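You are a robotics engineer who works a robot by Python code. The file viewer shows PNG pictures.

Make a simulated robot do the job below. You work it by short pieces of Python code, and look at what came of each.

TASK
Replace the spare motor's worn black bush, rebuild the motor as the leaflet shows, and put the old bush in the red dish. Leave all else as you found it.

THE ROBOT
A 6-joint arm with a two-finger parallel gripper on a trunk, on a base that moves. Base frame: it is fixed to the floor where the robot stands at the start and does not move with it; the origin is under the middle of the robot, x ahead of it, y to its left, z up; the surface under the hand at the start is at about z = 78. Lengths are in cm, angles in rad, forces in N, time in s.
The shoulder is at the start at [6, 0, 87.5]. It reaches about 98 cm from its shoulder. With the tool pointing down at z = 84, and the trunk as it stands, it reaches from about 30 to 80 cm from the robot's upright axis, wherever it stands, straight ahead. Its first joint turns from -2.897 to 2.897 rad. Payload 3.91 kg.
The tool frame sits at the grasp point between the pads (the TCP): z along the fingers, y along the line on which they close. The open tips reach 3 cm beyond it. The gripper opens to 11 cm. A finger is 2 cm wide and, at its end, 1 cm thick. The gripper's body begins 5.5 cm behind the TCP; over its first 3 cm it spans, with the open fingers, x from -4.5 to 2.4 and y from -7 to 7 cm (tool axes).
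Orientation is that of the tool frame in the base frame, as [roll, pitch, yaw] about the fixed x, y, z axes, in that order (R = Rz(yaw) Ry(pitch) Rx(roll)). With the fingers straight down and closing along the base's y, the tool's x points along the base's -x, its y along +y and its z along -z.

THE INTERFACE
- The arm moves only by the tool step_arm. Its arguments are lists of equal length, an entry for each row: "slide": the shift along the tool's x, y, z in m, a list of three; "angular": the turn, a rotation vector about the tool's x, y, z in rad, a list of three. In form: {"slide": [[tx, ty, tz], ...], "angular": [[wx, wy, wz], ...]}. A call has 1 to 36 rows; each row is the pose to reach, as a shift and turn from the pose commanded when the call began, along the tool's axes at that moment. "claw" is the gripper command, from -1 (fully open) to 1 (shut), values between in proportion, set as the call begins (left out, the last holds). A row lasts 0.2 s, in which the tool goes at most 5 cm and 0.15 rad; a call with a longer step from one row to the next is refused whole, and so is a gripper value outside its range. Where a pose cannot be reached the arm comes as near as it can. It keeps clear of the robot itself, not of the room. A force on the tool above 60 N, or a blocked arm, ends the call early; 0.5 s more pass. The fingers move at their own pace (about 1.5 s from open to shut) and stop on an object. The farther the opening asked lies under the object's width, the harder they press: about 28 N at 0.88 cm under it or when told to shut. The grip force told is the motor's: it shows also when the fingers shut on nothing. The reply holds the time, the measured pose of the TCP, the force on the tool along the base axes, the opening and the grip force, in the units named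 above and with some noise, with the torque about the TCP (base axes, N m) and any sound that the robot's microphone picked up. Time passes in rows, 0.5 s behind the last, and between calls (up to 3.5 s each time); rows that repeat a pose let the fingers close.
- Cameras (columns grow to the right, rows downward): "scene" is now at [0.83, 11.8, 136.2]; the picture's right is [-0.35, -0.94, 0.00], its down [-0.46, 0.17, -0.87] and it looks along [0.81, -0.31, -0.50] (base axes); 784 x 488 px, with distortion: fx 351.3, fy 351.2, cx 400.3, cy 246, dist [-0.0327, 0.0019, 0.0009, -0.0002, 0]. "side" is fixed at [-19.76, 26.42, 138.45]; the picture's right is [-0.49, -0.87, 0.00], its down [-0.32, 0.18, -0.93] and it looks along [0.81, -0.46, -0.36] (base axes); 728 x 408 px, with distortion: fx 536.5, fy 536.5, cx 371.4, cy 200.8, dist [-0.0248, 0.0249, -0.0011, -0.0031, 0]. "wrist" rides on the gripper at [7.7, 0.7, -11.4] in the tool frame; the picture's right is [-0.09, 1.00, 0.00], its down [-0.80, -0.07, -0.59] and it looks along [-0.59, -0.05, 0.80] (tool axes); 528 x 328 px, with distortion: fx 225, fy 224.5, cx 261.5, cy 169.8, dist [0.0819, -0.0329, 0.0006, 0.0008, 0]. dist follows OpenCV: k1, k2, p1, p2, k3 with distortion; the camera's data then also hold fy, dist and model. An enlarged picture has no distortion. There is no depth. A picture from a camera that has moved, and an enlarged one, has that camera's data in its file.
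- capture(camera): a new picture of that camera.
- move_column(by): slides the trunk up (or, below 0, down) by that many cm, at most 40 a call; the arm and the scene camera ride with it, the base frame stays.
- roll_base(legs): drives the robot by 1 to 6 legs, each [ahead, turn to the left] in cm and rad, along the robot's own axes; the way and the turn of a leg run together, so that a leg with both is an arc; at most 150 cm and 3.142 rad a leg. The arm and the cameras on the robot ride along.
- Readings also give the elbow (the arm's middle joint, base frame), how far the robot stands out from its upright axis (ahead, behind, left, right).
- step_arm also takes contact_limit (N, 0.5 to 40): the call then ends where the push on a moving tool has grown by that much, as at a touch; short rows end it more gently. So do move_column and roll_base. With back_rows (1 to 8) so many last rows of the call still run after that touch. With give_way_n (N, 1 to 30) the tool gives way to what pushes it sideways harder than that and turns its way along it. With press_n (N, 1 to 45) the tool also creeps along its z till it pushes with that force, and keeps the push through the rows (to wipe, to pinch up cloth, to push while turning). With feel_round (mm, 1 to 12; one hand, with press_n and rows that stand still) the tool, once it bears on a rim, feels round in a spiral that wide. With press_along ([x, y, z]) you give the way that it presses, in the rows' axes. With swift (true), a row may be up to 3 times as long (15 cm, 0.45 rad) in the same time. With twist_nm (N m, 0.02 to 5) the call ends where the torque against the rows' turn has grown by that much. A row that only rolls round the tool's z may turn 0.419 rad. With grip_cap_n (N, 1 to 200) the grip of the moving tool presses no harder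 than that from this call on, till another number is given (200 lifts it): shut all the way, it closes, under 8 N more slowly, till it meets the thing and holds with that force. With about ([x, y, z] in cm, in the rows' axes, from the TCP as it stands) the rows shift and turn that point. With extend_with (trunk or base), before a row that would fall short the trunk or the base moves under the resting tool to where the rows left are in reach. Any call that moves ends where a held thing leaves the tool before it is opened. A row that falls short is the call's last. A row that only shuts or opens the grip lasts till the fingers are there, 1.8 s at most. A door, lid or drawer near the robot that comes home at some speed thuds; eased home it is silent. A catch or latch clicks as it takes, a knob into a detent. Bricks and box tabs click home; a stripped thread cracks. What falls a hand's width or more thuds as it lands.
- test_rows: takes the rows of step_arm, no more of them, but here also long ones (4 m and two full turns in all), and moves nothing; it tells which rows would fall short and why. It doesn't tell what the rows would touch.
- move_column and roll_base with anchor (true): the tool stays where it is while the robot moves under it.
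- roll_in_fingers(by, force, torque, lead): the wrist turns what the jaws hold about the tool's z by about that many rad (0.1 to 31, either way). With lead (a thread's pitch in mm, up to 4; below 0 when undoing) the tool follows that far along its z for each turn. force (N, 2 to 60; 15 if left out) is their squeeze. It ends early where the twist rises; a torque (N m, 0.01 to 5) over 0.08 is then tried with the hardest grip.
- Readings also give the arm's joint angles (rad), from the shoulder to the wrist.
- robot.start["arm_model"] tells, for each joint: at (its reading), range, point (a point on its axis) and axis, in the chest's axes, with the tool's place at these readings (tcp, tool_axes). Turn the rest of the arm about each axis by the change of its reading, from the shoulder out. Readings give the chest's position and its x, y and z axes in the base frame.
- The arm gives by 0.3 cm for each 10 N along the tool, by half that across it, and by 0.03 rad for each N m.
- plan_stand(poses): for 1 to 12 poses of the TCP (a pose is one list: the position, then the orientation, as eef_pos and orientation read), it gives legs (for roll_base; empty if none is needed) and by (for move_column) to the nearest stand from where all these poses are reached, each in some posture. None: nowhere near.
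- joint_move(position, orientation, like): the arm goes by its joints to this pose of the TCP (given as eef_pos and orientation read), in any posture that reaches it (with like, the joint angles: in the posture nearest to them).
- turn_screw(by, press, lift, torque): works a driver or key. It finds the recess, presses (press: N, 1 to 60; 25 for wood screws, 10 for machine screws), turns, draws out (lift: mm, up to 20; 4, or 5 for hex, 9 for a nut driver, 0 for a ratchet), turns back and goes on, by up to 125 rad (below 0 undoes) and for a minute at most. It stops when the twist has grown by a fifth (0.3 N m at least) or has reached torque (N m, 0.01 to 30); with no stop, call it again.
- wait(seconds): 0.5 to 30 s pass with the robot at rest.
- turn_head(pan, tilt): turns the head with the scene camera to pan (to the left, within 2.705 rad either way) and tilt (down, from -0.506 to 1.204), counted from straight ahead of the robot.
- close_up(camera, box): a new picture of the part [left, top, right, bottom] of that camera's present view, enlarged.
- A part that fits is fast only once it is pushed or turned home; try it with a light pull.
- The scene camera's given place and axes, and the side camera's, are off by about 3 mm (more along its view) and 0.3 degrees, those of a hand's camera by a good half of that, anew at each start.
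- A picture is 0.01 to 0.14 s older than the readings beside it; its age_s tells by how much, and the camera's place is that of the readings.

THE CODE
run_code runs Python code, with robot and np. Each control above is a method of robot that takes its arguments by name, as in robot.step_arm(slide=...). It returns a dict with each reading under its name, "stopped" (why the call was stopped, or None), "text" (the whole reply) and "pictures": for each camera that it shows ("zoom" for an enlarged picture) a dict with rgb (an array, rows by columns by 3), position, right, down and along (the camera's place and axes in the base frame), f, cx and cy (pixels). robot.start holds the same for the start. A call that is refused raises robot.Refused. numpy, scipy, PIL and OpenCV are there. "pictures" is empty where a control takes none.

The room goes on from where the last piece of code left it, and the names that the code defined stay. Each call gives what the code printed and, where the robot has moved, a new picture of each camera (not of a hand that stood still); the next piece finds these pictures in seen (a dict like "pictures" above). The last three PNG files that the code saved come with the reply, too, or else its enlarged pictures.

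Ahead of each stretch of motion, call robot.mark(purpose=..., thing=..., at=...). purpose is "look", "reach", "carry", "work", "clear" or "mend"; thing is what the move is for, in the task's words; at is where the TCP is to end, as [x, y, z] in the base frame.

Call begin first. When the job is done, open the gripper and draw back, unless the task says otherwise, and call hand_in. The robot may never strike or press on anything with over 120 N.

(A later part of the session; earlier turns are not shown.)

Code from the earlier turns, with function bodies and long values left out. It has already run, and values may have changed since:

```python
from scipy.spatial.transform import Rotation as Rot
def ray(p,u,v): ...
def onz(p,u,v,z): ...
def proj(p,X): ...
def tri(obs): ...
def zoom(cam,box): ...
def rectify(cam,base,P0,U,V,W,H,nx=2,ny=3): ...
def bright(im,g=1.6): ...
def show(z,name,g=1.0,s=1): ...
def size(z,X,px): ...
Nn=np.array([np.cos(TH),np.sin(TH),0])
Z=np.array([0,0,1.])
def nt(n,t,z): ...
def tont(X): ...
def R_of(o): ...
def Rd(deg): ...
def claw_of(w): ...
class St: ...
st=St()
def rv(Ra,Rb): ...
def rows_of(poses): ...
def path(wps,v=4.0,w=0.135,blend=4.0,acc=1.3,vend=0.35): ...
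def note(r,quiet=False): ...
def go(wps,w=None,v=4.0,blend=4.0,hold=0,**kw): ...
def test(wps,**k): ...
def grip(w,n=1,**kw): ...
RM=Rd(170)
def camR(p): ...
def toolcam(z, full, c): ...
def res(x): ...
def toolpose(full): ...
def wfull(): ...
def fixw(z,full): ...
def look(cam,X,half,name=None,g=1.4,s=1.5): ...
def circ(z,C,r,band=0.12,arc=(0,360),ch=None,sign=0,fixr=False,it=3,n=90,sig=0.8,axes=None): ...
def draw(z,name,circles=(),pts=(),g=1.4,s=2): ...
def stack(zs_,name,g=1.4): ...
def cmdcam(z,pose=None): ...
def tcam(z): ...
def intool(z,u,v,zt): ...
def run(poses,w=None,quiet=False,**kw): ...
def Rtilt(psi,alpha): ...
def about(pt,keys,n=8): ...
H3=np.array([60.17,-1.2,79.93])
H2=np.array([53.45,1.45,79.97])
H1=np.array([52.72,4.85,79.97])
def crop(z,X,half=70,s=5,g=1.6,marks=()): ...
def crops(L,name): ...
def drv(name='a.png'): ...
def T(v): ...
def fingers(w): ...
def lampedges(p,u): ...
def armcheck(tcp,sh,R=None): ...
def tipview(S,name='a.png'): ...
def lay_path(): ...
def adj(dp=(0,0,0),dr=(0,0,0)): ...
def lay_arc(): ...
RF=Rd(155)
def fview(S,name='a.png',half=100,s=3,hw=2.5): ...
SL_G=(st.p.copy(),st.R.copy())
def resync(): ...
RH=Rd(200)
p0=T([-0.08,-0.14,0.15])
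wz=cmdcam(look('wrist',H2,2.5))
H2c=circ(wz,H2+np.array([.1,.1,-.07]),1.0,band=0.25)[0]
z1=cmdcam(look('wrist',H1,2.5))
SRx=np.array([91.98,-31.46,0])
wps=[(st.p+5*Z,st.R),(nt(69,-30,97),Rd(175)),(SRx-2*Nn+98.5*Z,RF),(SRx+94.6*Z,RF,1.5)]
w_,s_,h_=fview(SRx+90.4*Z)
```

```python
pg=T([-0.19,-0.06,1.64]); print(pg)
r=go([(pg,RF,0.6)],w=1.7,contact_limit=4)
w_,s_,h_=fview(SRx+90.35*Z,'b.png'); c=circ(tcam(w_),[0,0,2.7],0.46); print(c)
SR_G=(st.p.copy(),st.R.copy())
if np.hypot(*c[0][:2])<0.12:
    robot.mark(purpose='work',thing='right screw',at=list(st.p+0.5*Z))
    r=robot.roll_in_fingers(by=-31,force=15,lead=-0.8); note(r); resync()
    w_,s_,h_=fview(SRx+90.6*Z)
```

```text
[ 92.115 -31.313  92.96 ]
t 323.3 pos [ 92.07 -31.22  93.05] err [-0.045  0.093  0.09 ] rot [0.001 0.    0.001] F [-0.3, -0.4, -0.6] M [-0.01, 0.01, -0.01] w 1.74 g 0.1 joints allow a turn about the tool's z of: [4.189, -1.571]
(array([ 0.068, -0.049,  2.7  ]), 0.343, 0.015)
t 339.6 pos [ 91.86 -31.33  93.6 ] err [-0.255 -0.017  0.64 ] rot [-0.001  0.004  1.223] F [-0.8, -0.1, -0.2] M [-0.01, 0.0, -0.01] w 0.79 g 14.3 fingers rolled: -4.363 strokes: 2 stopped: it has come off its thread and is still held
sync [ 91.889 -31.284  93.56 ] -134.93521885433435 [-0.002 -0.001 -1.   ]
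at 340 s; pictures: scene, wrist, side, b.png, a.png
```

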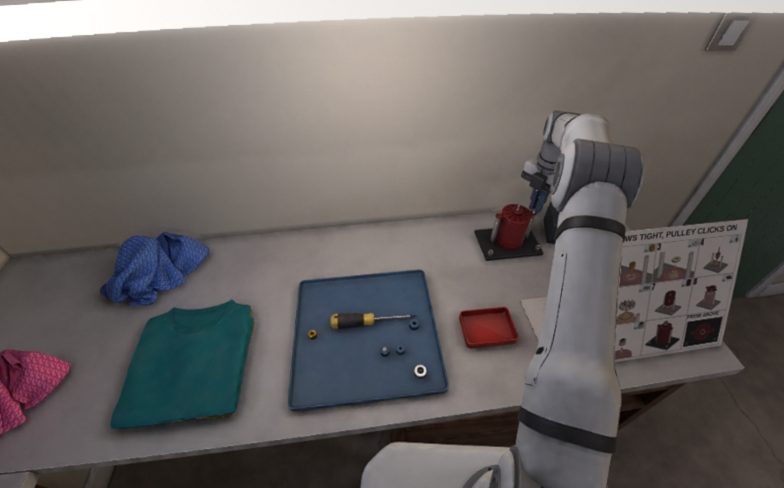

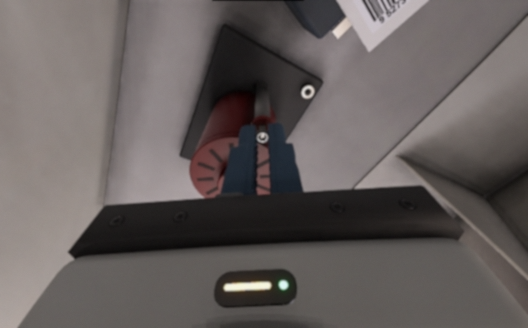

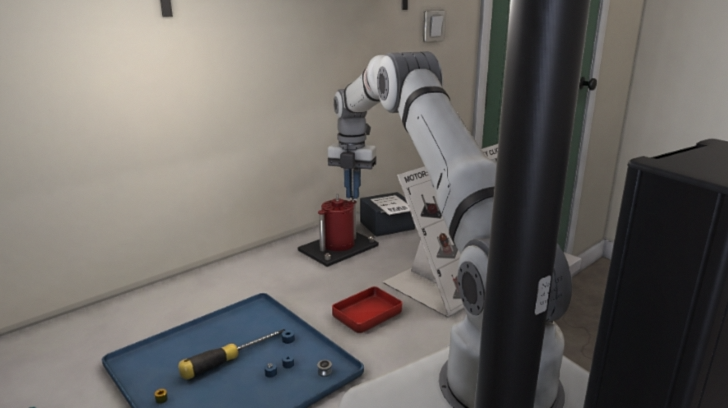

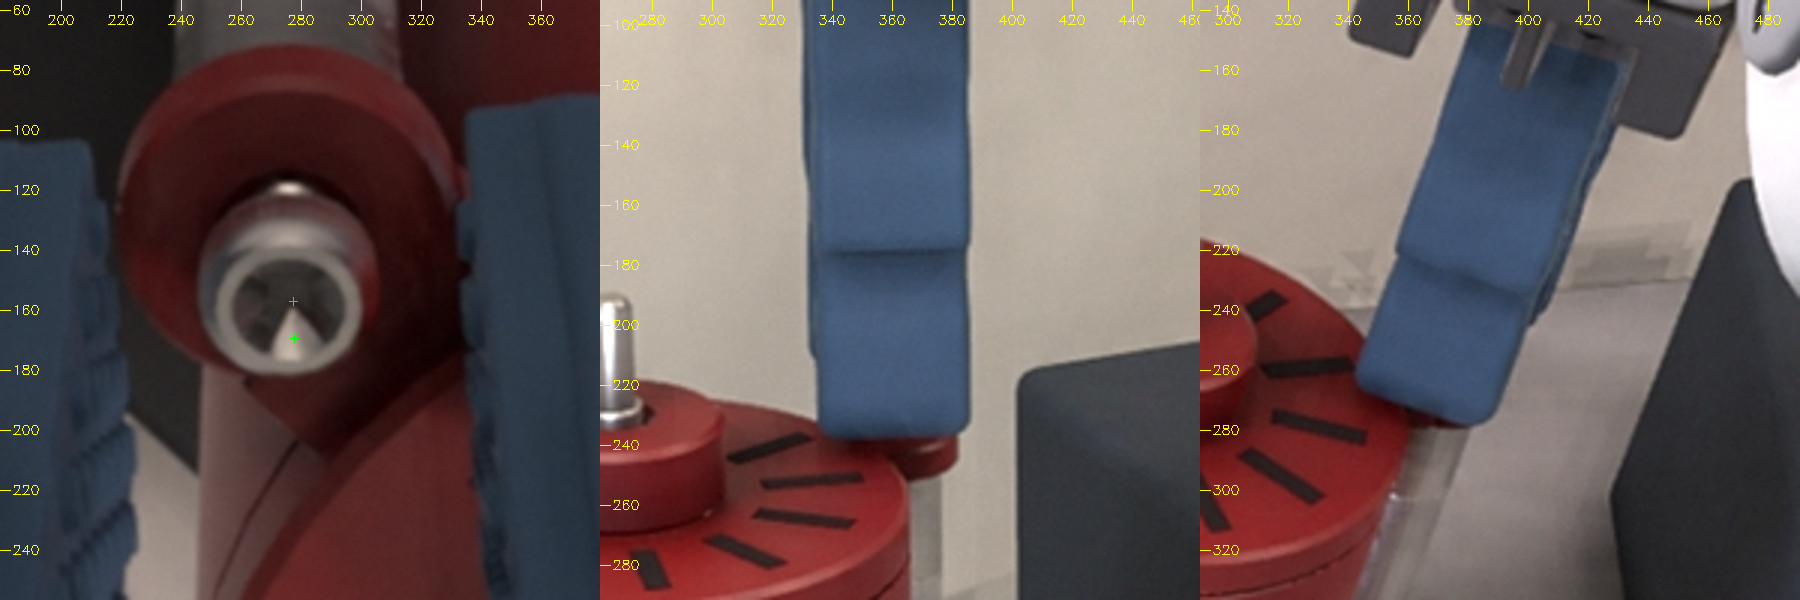

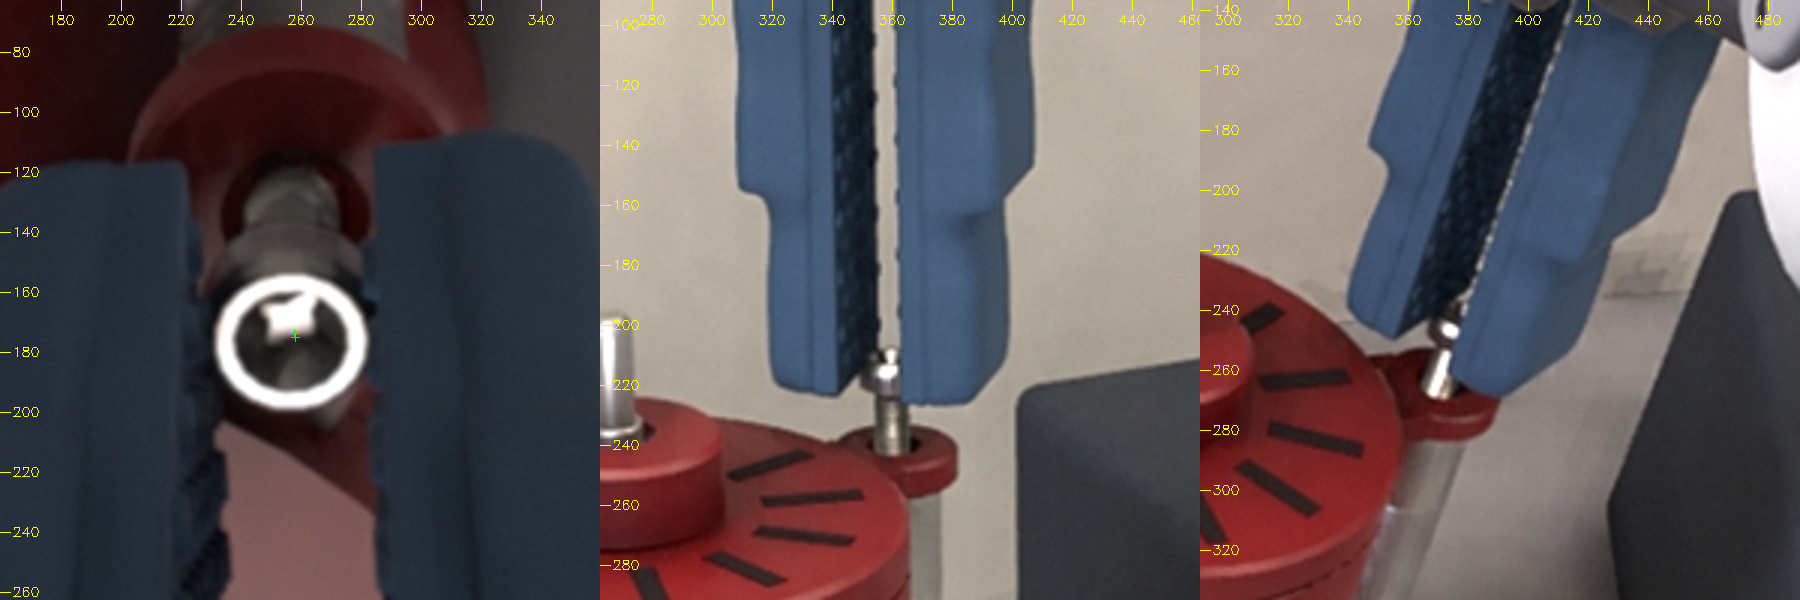

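```python
robot.mark(purpose='carry',thing='right screw',at=list(H2c+3.1*Z))
wps=[(st.p+1.2*Z,st.R,0.8),(st.p+5*Z,st.R),(nt(70,-33,97),Rd(212)),(H2c+8*Z,RH),(H2c+4.95*Z,RH,1.5)]
r=go(wps,blend=4)
w_,s_,h_=fview(H2c)
c=circ(w_,H2c,1.0,band=0.2);print(c,st.R.T@(c[0]-st.p)); draw(w_,'b.png')
```

```text
t 344.1 pos [53.7   1.52 84.85] err [ 0.121  0.132 -0.   ] rot [-0.001  0.002 -0.007] F [-0.2, -0.5, -0.5] M [0.03, 0.0, 0.0] w 0.79 g 15.3 joints allow a turn about the tool's z of: [4.363, -1.571]
(array([53.497,  1.38 , 79.9  ]), 1.005, 0.0053) [-0.02   0.079  4.95 ]
at 344 s; pictures: scene, wrist, side, a.png, b.png
```

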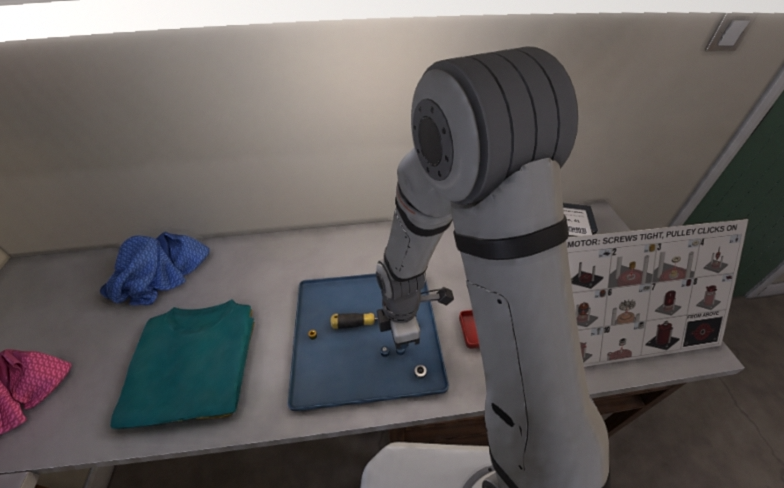

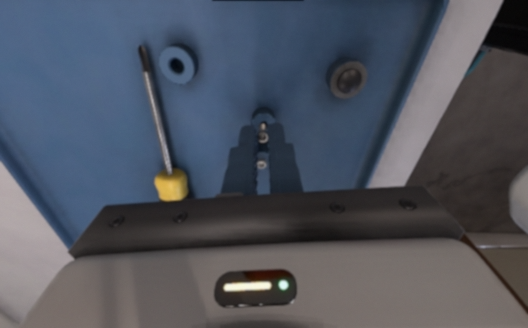

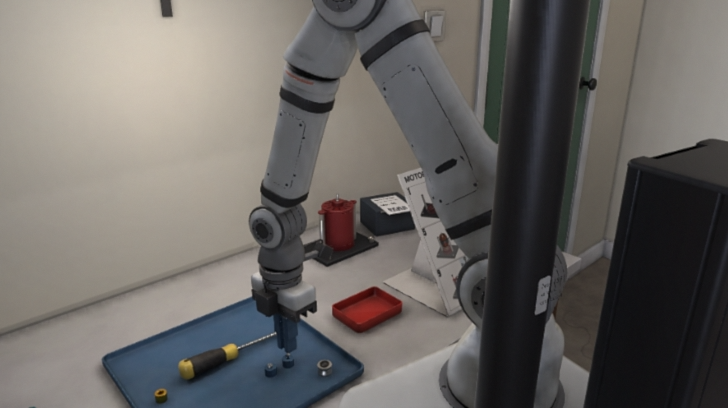

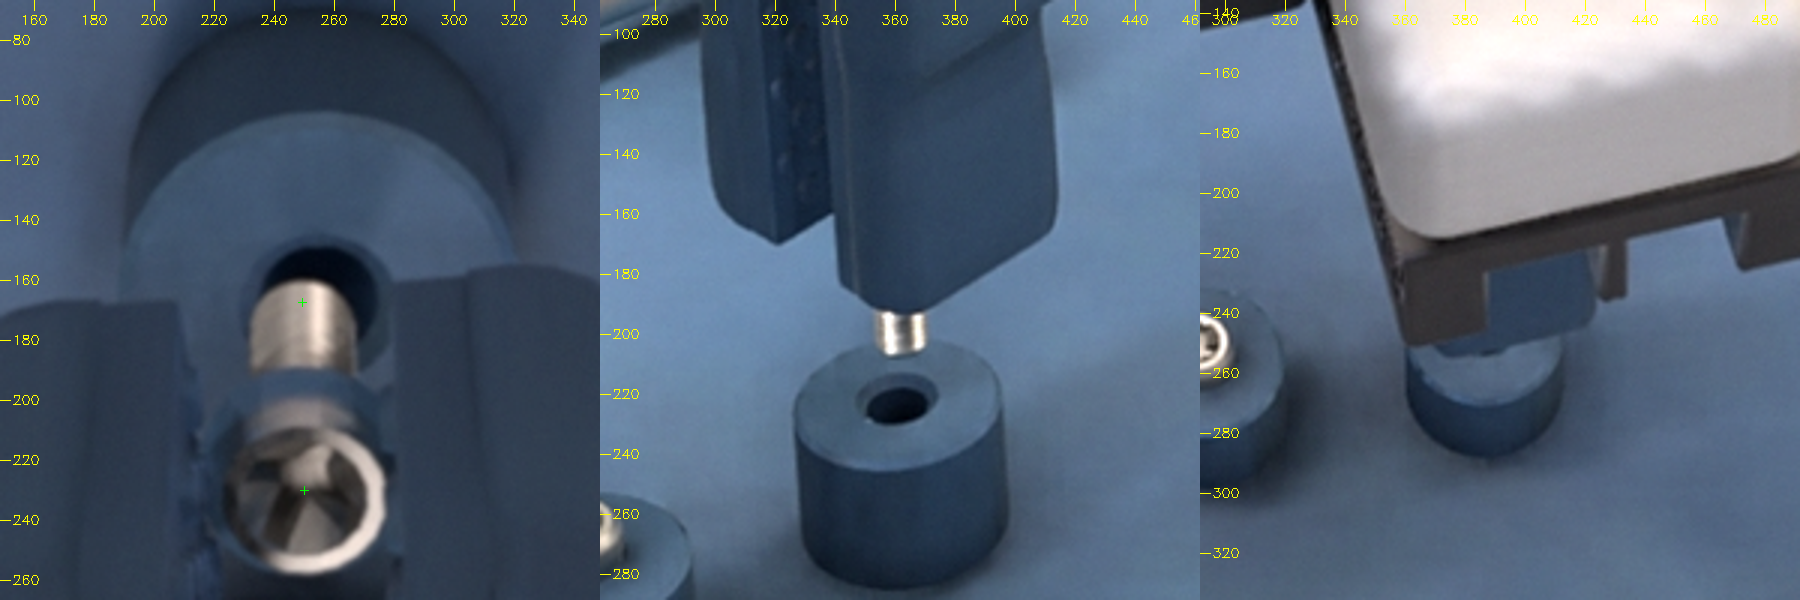

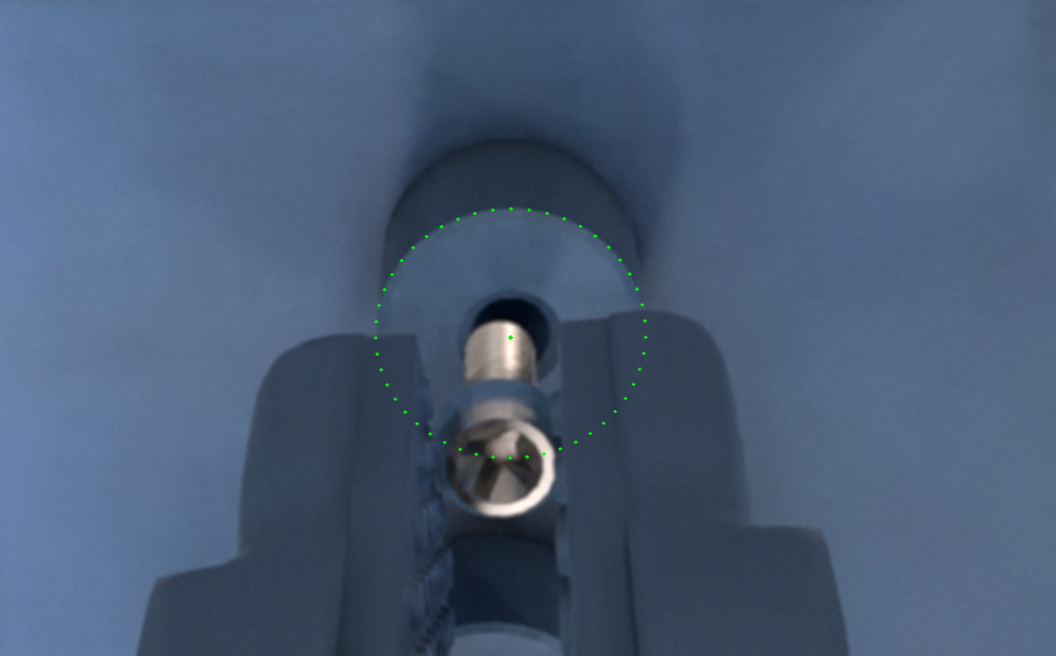

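```python
p0=T([-0.12,0.08,0.3])
r=go([(p0,RH,0.4),(np.r_[p0[:2],82.7],RH,0.3)],blend=0.05,contact_limit=2.5)
w_,s_,h_=fview(H2c)
H2_G=(st.p.copy(),st.R.copy())
```

```text
t 346.4 pos [53.42  1.62 82.98] err [-0.043  0.146  0.004] rot [-0.001  0.001 -0.007] F [-0.2, -0.3, 0.7] M [0.01, -0.02, 0.0] w 0.75 g 14.9 joints allow a turn about the tool's z of: [4.363, -1.571] stopped in row 8: the force on the tool changed by as much as was asked; the commanded pose now lies on the row's line, as far along as the tool got
cmd now [53.463  1.474 82.976]
at 346 s; pictures: scene, wrist, side, a.png
```

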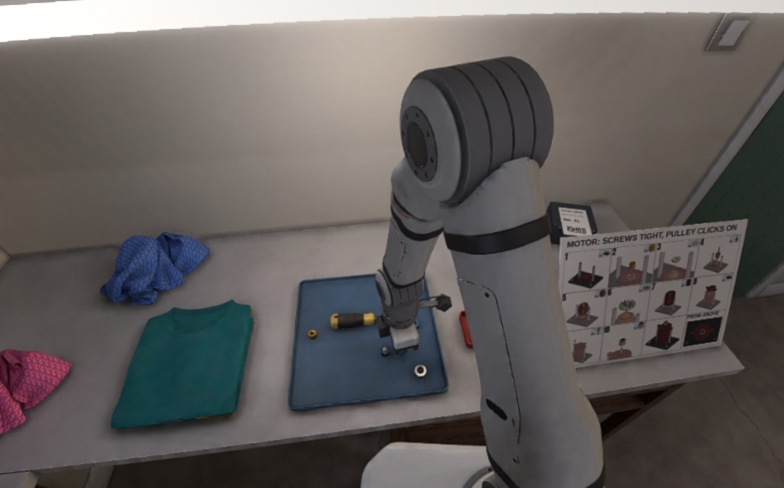

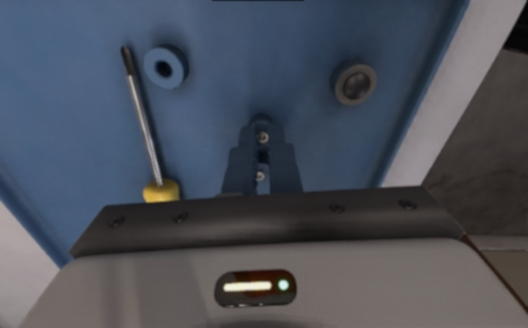

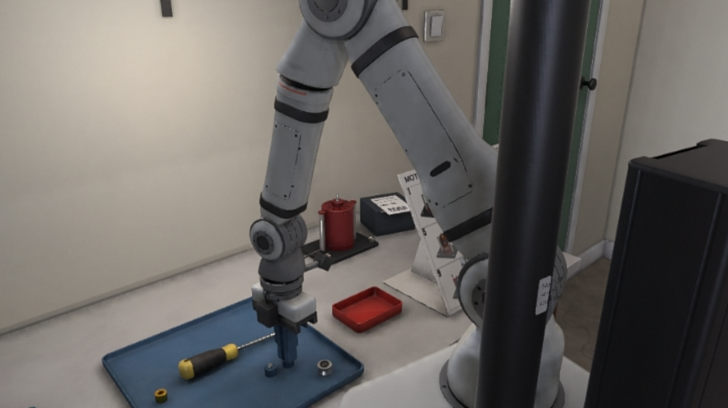

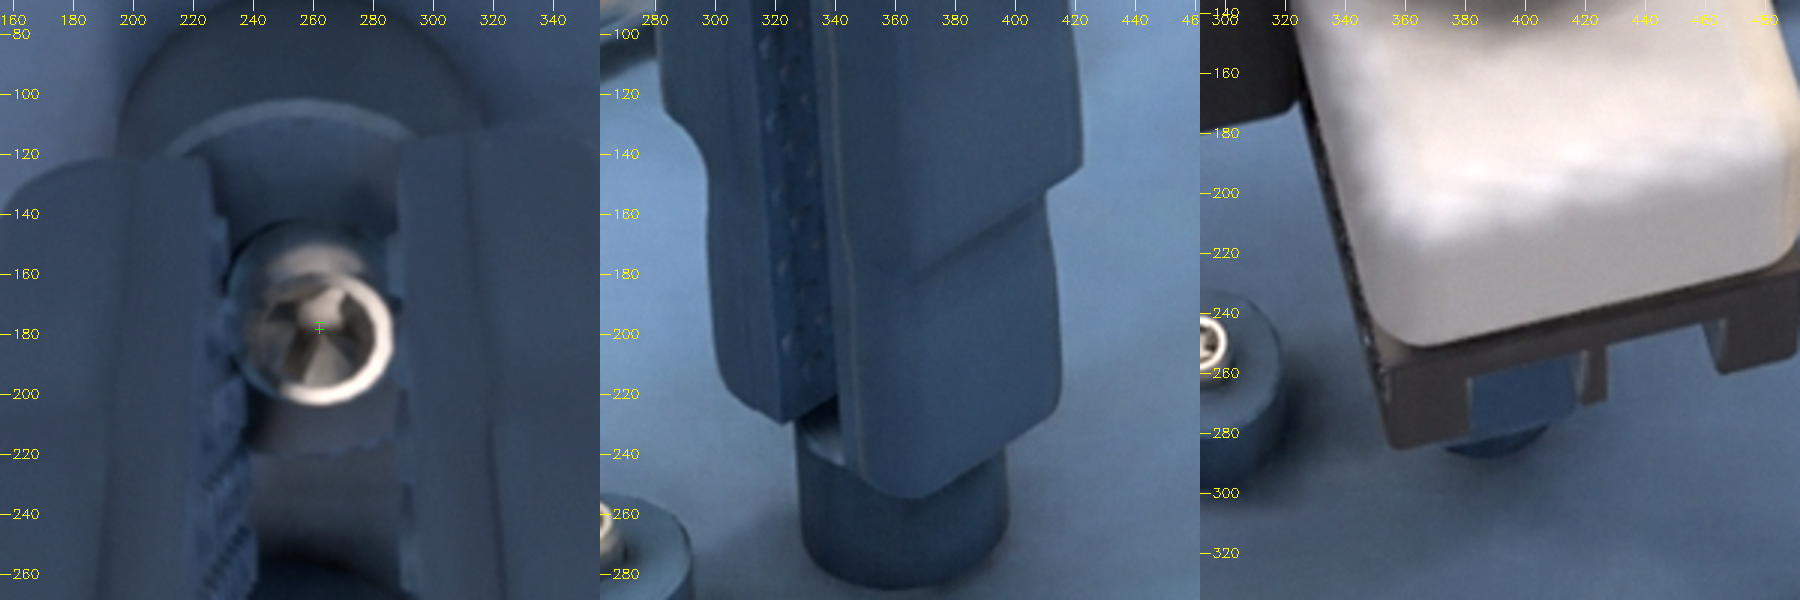

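```python
adj((0,0,0),(0,0,-0.005))
MC=np.array([90.85,-26.55,0])
robot.mark(purpose='clear',thing='right screw',at=list(st.p+4*Z))
r=grip(2.0)
wz=cmdcam(look('wrist',H3,2.5)); print('h3',circ(wz,np.r_[H3[:2],79.85],1.12,band=0.25))
robot.mark(purpose='reach',thing='cap',at=list(MC+93.05*Z))
wps=[(st.p+5*Z,st.R),(nt(69,-30,97),Rd(182)),(MC-1*Nn+99.5*Z,RM),(MC+96.5*Z,RM,1.5)]
r=go(wps,blend=5,w=4.6)
c1=cmdcam(look('wrist',MC+89.8*Z,7.5))
print('cap',circ(c1,MC+89.75*Z,3.88,band=0.2,arc=(-170,20)),'boss',circ(c1,MC+91*Z,1.5,band=0.15)); draw(c1,'a.png')
s2=look('side',MC+91.5*Z,4);h2=look('scene',MC+91.5*Z,4);stack([s2,h2],'b.png')
```

```text
t 347.1 pos [53.43  1.62 82.95] err [-0.033  0.146 -0.026] rot [-0.001  0.001 -0.002] F [0.1, -0.1, -0.1] M [-0.03, 0.0, -0.04] w 1.97 g 0.1 mean force: [-0.1, 0.12, 0.5] joints allow a turn about the tool's z of: [4.363, -1.571]
h3 (array([60.337, -1.329, 79.85 ]), 1.146, 0.0075)
t 351.3 pos [ 90.94 -26.26  96.62] err [0.09 0.29 0.12] rot [0.004 0.003 0.001] F [0.1, 0.3, 0.5] M [-0.04, -0.04, -0.01] w 4.59 g 0.0 joints allow a turn about the tool's z of: [4.538, -1.396]
cap (array([ 90.707, -26.625,  89.75 ]), 3.978, 0.0144) boss (array([ 90.669, -26.72 ,  91.   ]), 1.503, 0.0184)
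at 351 s; pictures: scene, wrist, side, a.png, b.png
```

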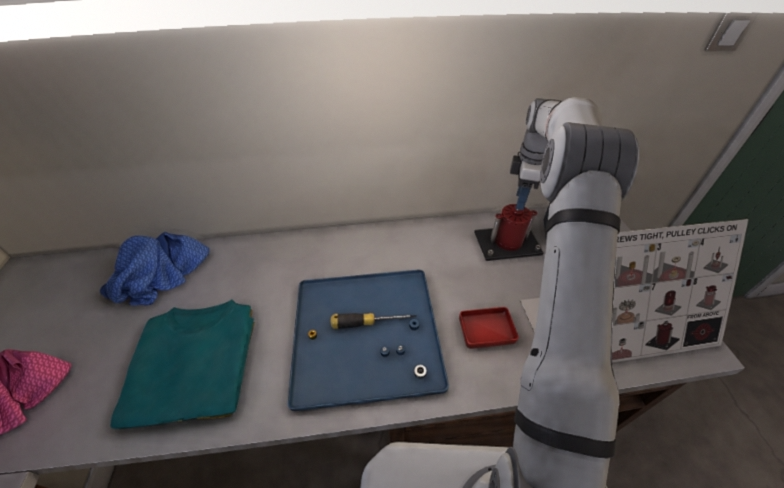

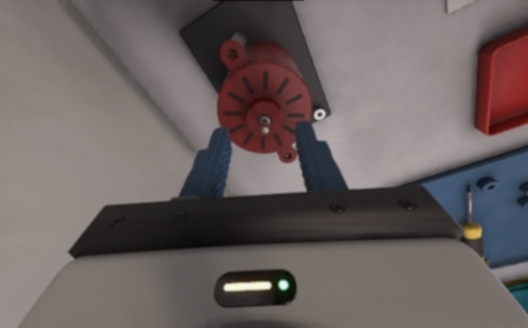

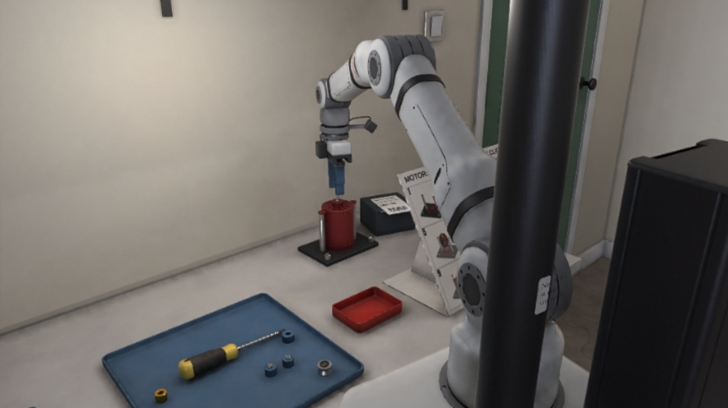

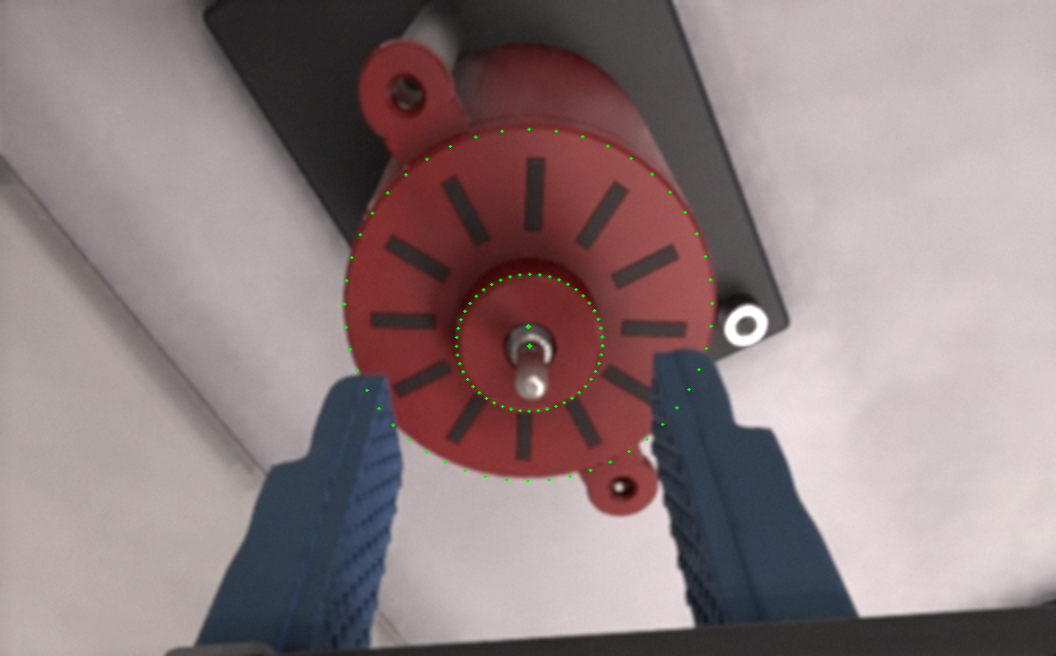

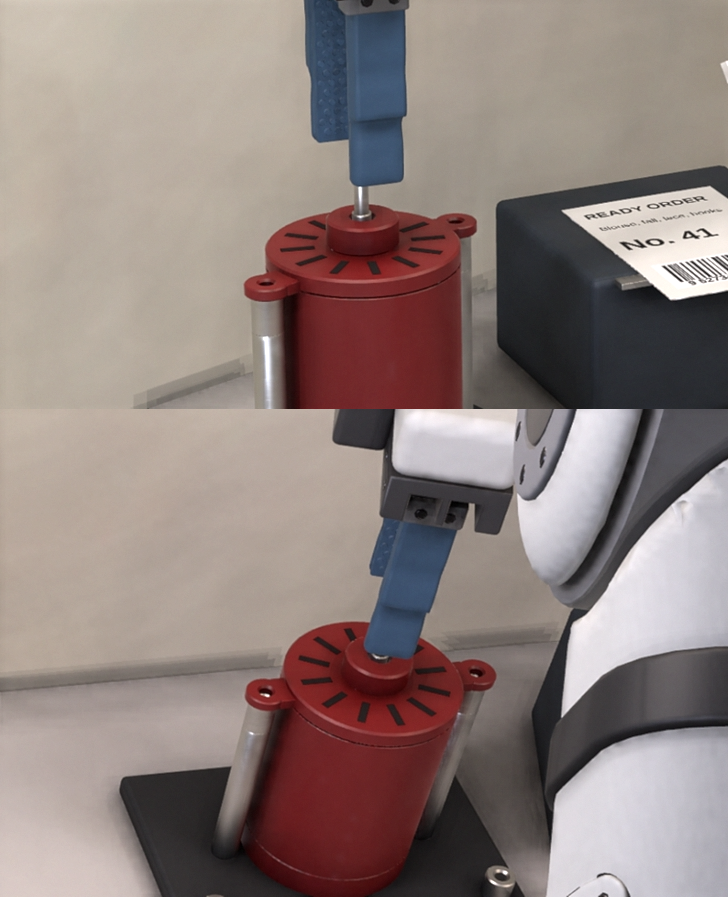

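```python
adj((0.12,0.15,0.05))
pg=np.r_[(st.p+np.array([-0.17,-0.15,0]))[:2],93.1]; print(pg)
r=go([(pg+1.5*Z,RM,1.5),(pg,RM,0.8)],blend=1,contact_limit=5)
c2=cmdcam(look('wrist',MC+89.8*Z,7.5)); print('boss in tool',circ(tcam(c2),[0,0,2.1],1.5,band=0.2))
robot.mark(purpose='carry',thing='cap',at=list(nt(49,3,82)))
r=grip(0)
CAP_M=(st.p.copy(),st.R.copy(),st.mp.copy())
c3=cmdcam(look('wrist',MC+89.8*Z,7.5)); print('boss in tool',circ(tcam(c3),[0,0,2.1],1.5,band=0.2))
r=go([(st.p+1.0*Z,RM,0.5),(st.p+5.5*Z,RM,1.2)],blend=0,contact_limit=12)
c4=cmdcam(look('wrist',MC+91.8*Z,7.5,'a.png',s=2)); print('boss in tool',circ(tcam(c4),[0,0,2.1],1.5,band=0.2))
s2=look('side',MC+92.5*Z,4.5);h2=look('scene',MC+92.5*Z,4.5);stack([s2,h2],'b.png')
```

```text
[ 90.8  -26.55  93.1 ]
t 353.1 pos [ 90.8  -26.47  93.02] err [ 0.    0.08 -0.08] rot [0.004 0.005 0.001] F [-0.2, 0.1, 0.6] M [0.03, 0.02, 0.0] w 4.59 g 0.1 joints allow a turn about the tool's z of: [4.538, -1.396]
boss in tool (array([ 0.08 , -0.017,  2.1  ]), 1.489, 0.0266)
t 354.4 pos [ 90.78 -26.46  93.03] err [-0.02  0.09 -0.07] rot [0.004 0.005 0.001] F [0.7, 0.1, -0.6] M [-0.01, 0.02, 0.0] w 2.94 g 28.6 mean force: [0.11, 0.08, -0.11] joints allow a turn about the tool's z of: [4.538, -1.396]
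boss in tool (array([ 0.023, -0.013,  2.1  ]), 1.517, 0.0142)
t 357.3 pos [ 90.73 -26.51  98.71] err [-0.07  0.04  0.11] rot [0.004 0.005 0.001] F [-0.6, -0.1, -2.3] M [0.02, 0.02, 0.02] w 2.94 g 28.1 joints allow a turn about the tool's z of: [4.538, -1.396]
boss in tool (array([ 0.014, -0.018,  2.1  ]), 1.518, 0.0137)
at 357 s; pictures: scene, wrist, side, a.png, b.png
```

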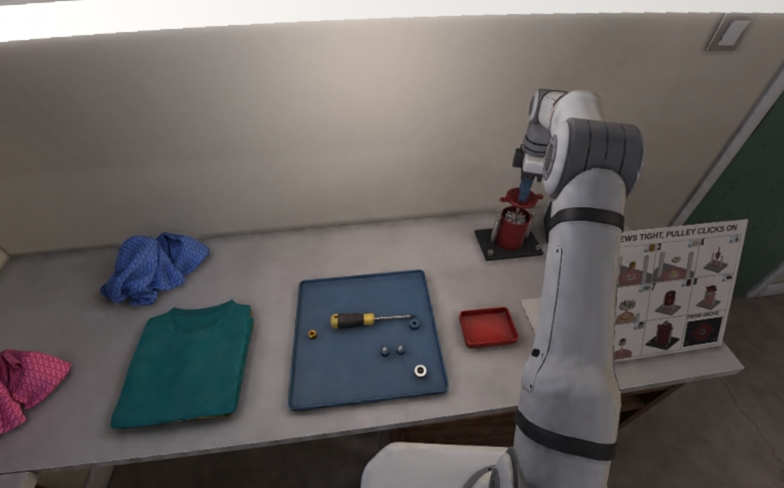

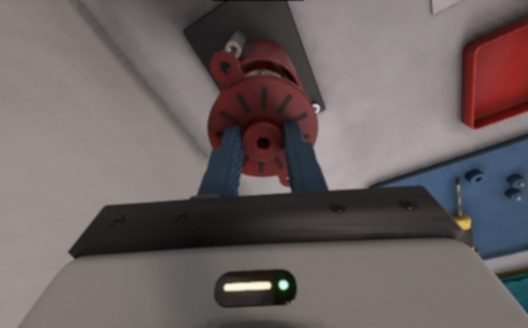

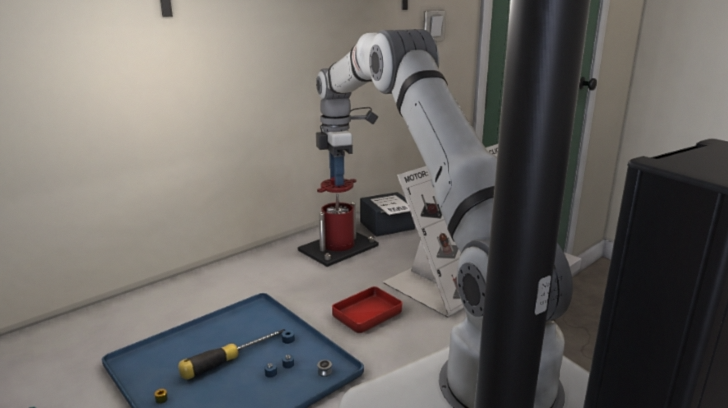

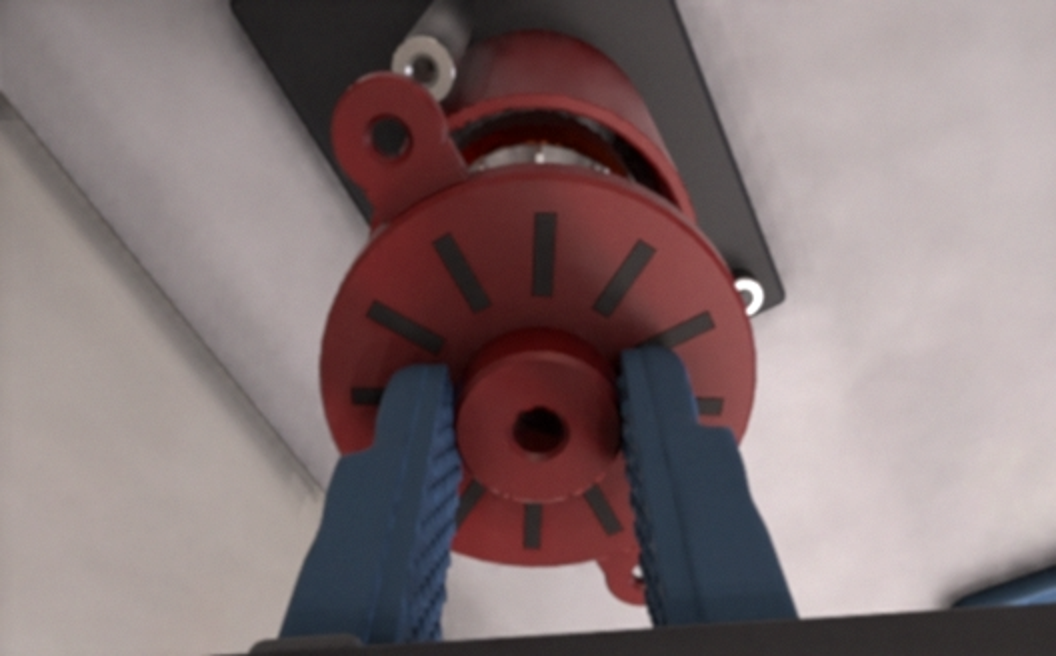

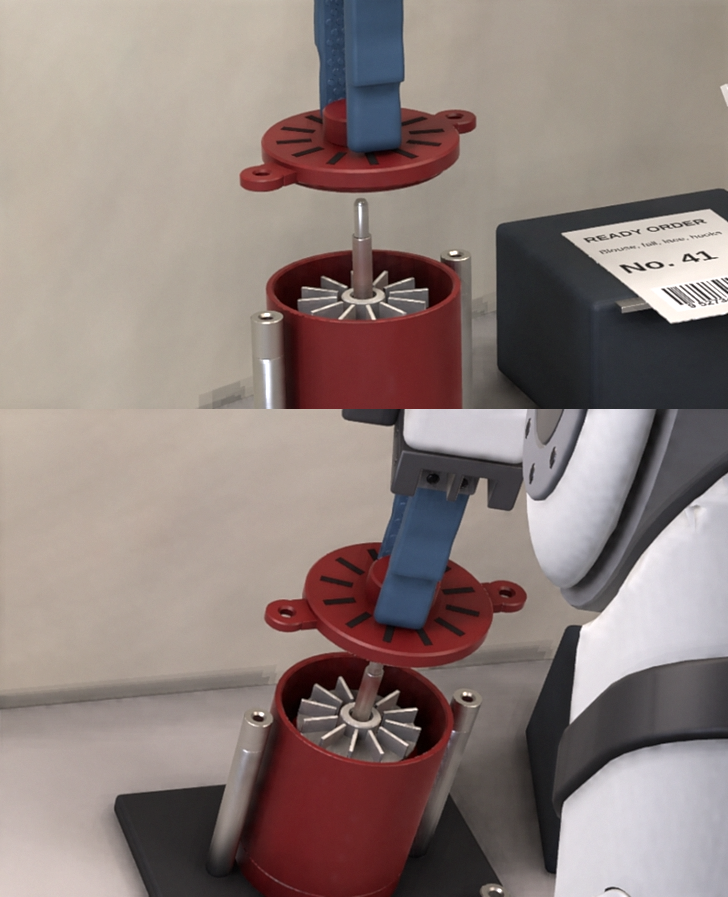

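```python
def carry_down(xy,R,ztouch,zvia=None,first=(),lim=3,v=4.0):
    xy=np.r_[xy[:2],0]; zv=zvia if zvia is not None else st.p[2]
    wps=list(first)+[(nt(71,-31,zv),R if abs(rv(st.R,R)[2])<0.02 else st.R@Rot.from_rotvec(rv(st.R,R)*0.4).as_matrix()),(xy+max(ztouch+6,zv-6)*Z,R),(xy+(ztouch+0.8)*Z,R,2.0)]
    r=go(wps,blend=6,v=v)
    return go([(xy+(ztouch-1.0)*Z,R,0.25)],contact_limit=lim)
r=carry_down(nt(49.5,3,0),RM,82.65)
CAP_T=(st.p.copy(),st.R.copy(),st.mp.copy())
s2=look('side',st.p-3*Z,5); show(s2,'b.png',1.4)
```

```text
t 362.1 pos [47.   15.02 83.37] err [-0.294  0.103 -0.08 ] rot [0.004 0.005 0.001] F [0.5, -0.3, -1.5] M [0.01, 0.0, 0.02] w 2.94 g 27.7 joints allow a turn about the tool's z of: [3.491, -2.443]
t 363.7 pos [47.31 14.76 82.68] err [ 0.016 -0.157 -0.005] rot [0.004 0.005 0.001] F [0.1, -0.8, -1.0] M [0.0, 0.0, -0.01] w 2.94 g 27.7 joints allow a turn about the tool's z of: [3.491, -2.443] stopped in row 6: the force on the tool changed by as much as was asked; the commanded pose now lies on the row's line, as far along as the tool got
cmd now [47.294 14.917 82.685]
at 364 s; pictures: scene, wrist, side, b.png
```

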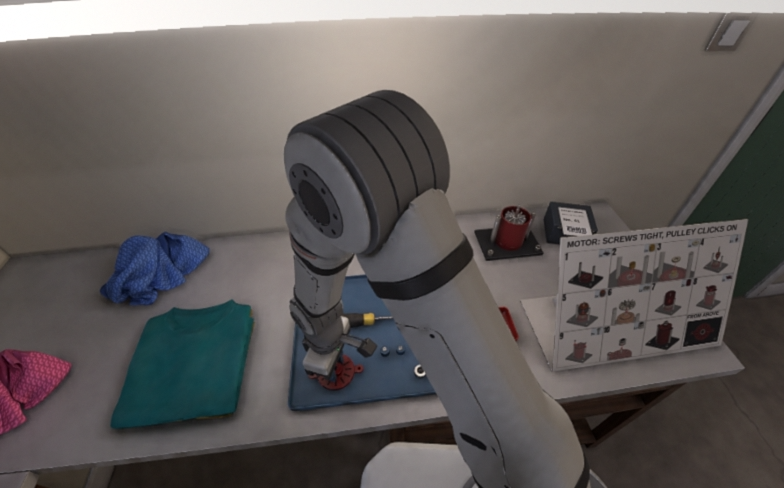

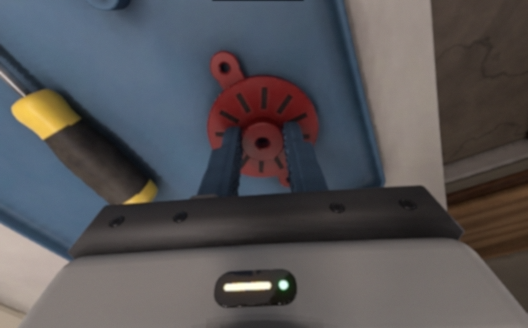

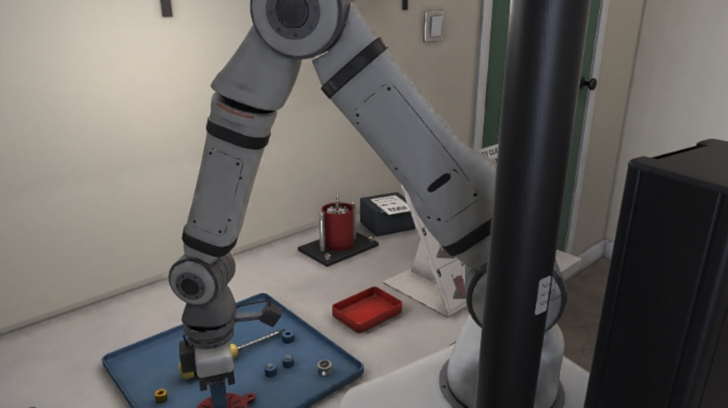

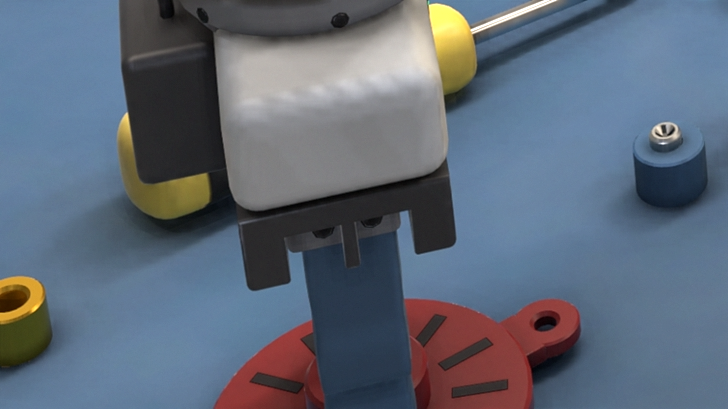

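```python
adj((0,0,0),(0.004,0.005,0.001))
MC=np.array([90.78,-26.50,0])
robot.mark(purpose='clear',thing='cap',at=list(st.p+4*Z))
r=grip(4.6)
robot.mark(purpose='reach',thing='housing',at=list(MC+88.6*Z))
wps=[(st.p+6*Z,RM),(nt(69,-28,97),RM),(MC-1*Nn+99*Z,RM),(MC+94*Z,RM,1.5)]
r=go(wps,blend=5,w=9.6)
c1=cmdcam(look('wrist',MC+88*Z,8.5))
print('outer',circ(c1,MC+89.1*Z,3.85,band=0.15,arc=(20,150)),'inner',circ(c1,MC+89.1*Z,3.55,band=0.15,arc=(-170,10)))
pl=[circ(c1,np.r_[X[:2],89.1],0.7,band=0.2) for X in (SL_G[0],SR_G[0])];print(pl)
draw(c1,'a.png')
s2=look('side',MC+89.5*Z,4);h2=look('scene',MC+89.5*Z,4);stack([s2,h2],'b.png')
```

```text
t 364.3 pos [47.13 14.8  82.66] err [-0.164 -0.117 -0.025] rot [-0. -0.  0.] F [-1.0, -0.1, -0.9] M [-0.01, 0.02, -0.03] w 4.61 g 0.0 mean force: [0.1, 0.17, -0.73] joints allow a turn about the tool's z of: [3.491, -2.443]
t 369.2 pos [ 90.62 -26.6   94.39] err [-0.16 -0.1   0.39] rot [-0.004 -0.004  0.003] F [0.2, -0.1, 0.0] M [0.0, 0.03, -0.01] w 9.62 g 0.0 joints allow a turn about the tool's z of: [4.538, -1.396]
outer (array([ 90.771, -26.697,  89.1  ]), 3.909, 0.0107) inner (array([ 90.785, -26.706,  89.1  ]), 3.574, 0.0089)
[(array([ 89.72 , -21.871,  89.1  ]), 0.644, 0.0198), (array([ 91.896, -31.447,  89.1  ]), 0.646, 0.0072)]
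at 369 s; pictures: scene, wrist, side, a.png, b.png
```

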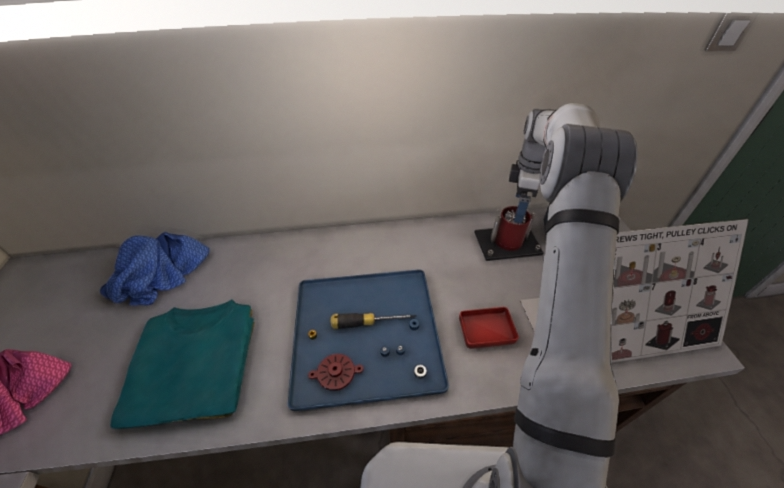

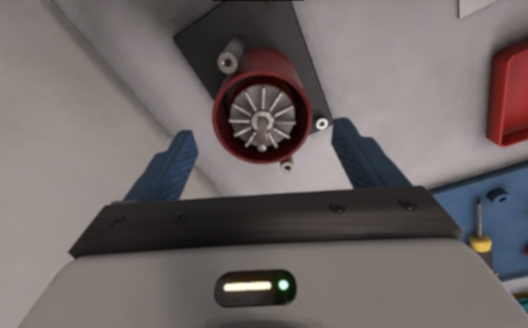

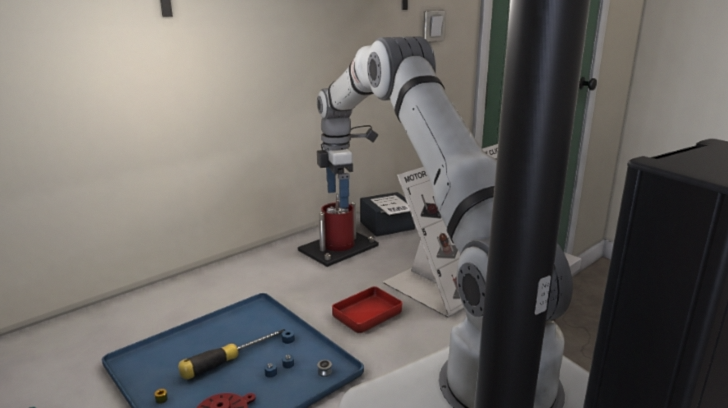

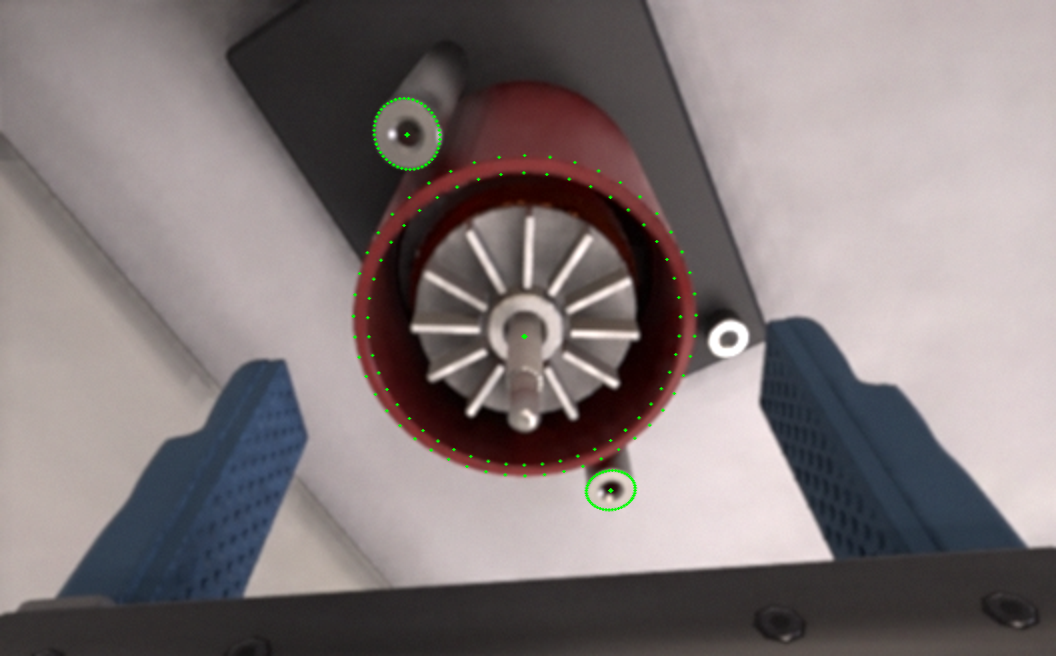

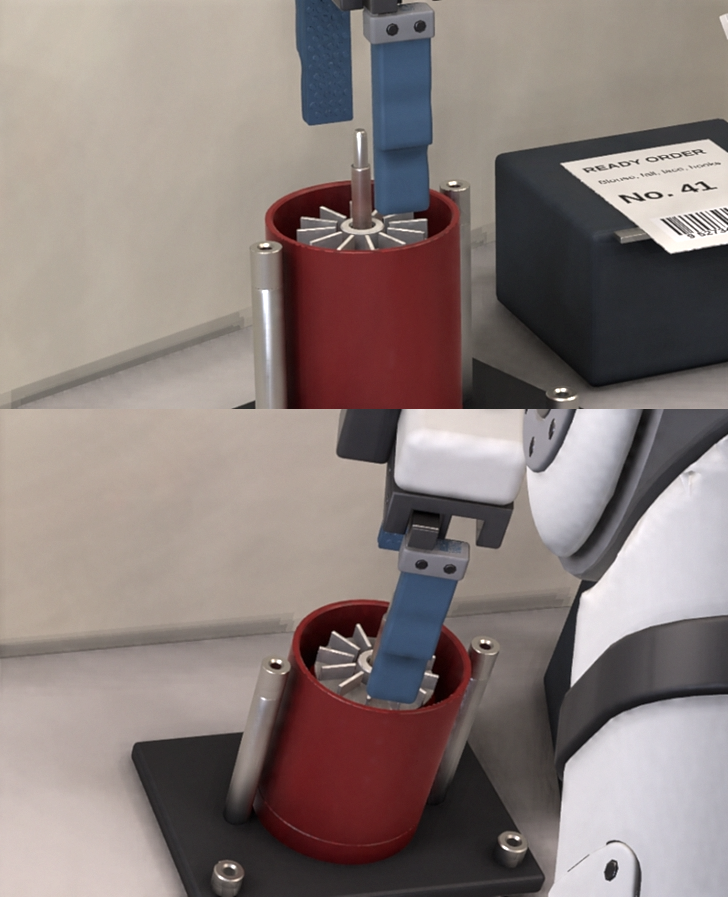

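```python
adj((-0.03,-0.03,0.2),(-0.002,-0.002,0.001))
pg=np.r_[st.p[:2],88.5]
r=go([(pg,RM,1.5)])
c2=cmdcam(look('wrist',MC+88*Z,8.5)); print('housing in tool',circ(tcam(c2),[0,0,-0.55],3.55,band=0.2,arc=(-70,70),fixr=True))
robot.mark(purpose='carry',thing='housing',at=list(nt(69.5,-13,86.4)))
r=grip(0)
HOU_M=(st.p.copy(),st.R.copy(),st.mp.copy())
c3=cmdcam(look('wrist',MC+88*Z,8.5,'c.png',s=2)); sH0=look('side',MC+84.5*Z,6)
r=go([(st.p+1.0*Z,RM,0.5),(st.p+7*Z,RM,1.0)],blend=0,contact_limit=10)
c4=cmdcam(look('wrist',MC+91*Z,9,'a.png',s=2))
s2=look('side',MC+86*Z,7);h2=look('scene',MC+86*Z,7);stack([s2,h2],'b.png')
```

```text
t 370.7 pos [ 90.8  -26.41  88.63] err [0.05 0.12 0.13] rot [-0.004 -0.004  0.003] F [0.2, 1.2, -0.2] M [0.03, -0.01, 0.0] w 9.62 g 0.1 joints allow a turn about the tool's z of: [4.538, -1.396]
housing in tool (array([ 0.35 , -0.106, -0.55 ]), 3.55, 0.0145)
t 371.9 pos [ 90.82 -26.41  88.67] err [0.07 0.12 0.17] rot [-0.004 -0.004  0.003] F [0.2, 0.4, -0.3] M [-0.04, 0.02, -0.01] w 7.95 g 28.2 mean force: [0.21, -0.02, 0.13] joints allow a turn about the tool's z of: [4.538, -1.396]
t 375.3 pos [ 90.75 -26.44  95.46] err [ 0.    0.09 -0.04] rot [-0.004 -0.004  0.003] F [-0.1, 1.0, -1.4] M [-0.05, -0.01, -0.02] w 7.95 g 28.2 joints allow a turn about the tool's z of: [4.538, -1.396]
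at 375 s; pictures: scene, wrist, side, c.png, a.png, b.png
```

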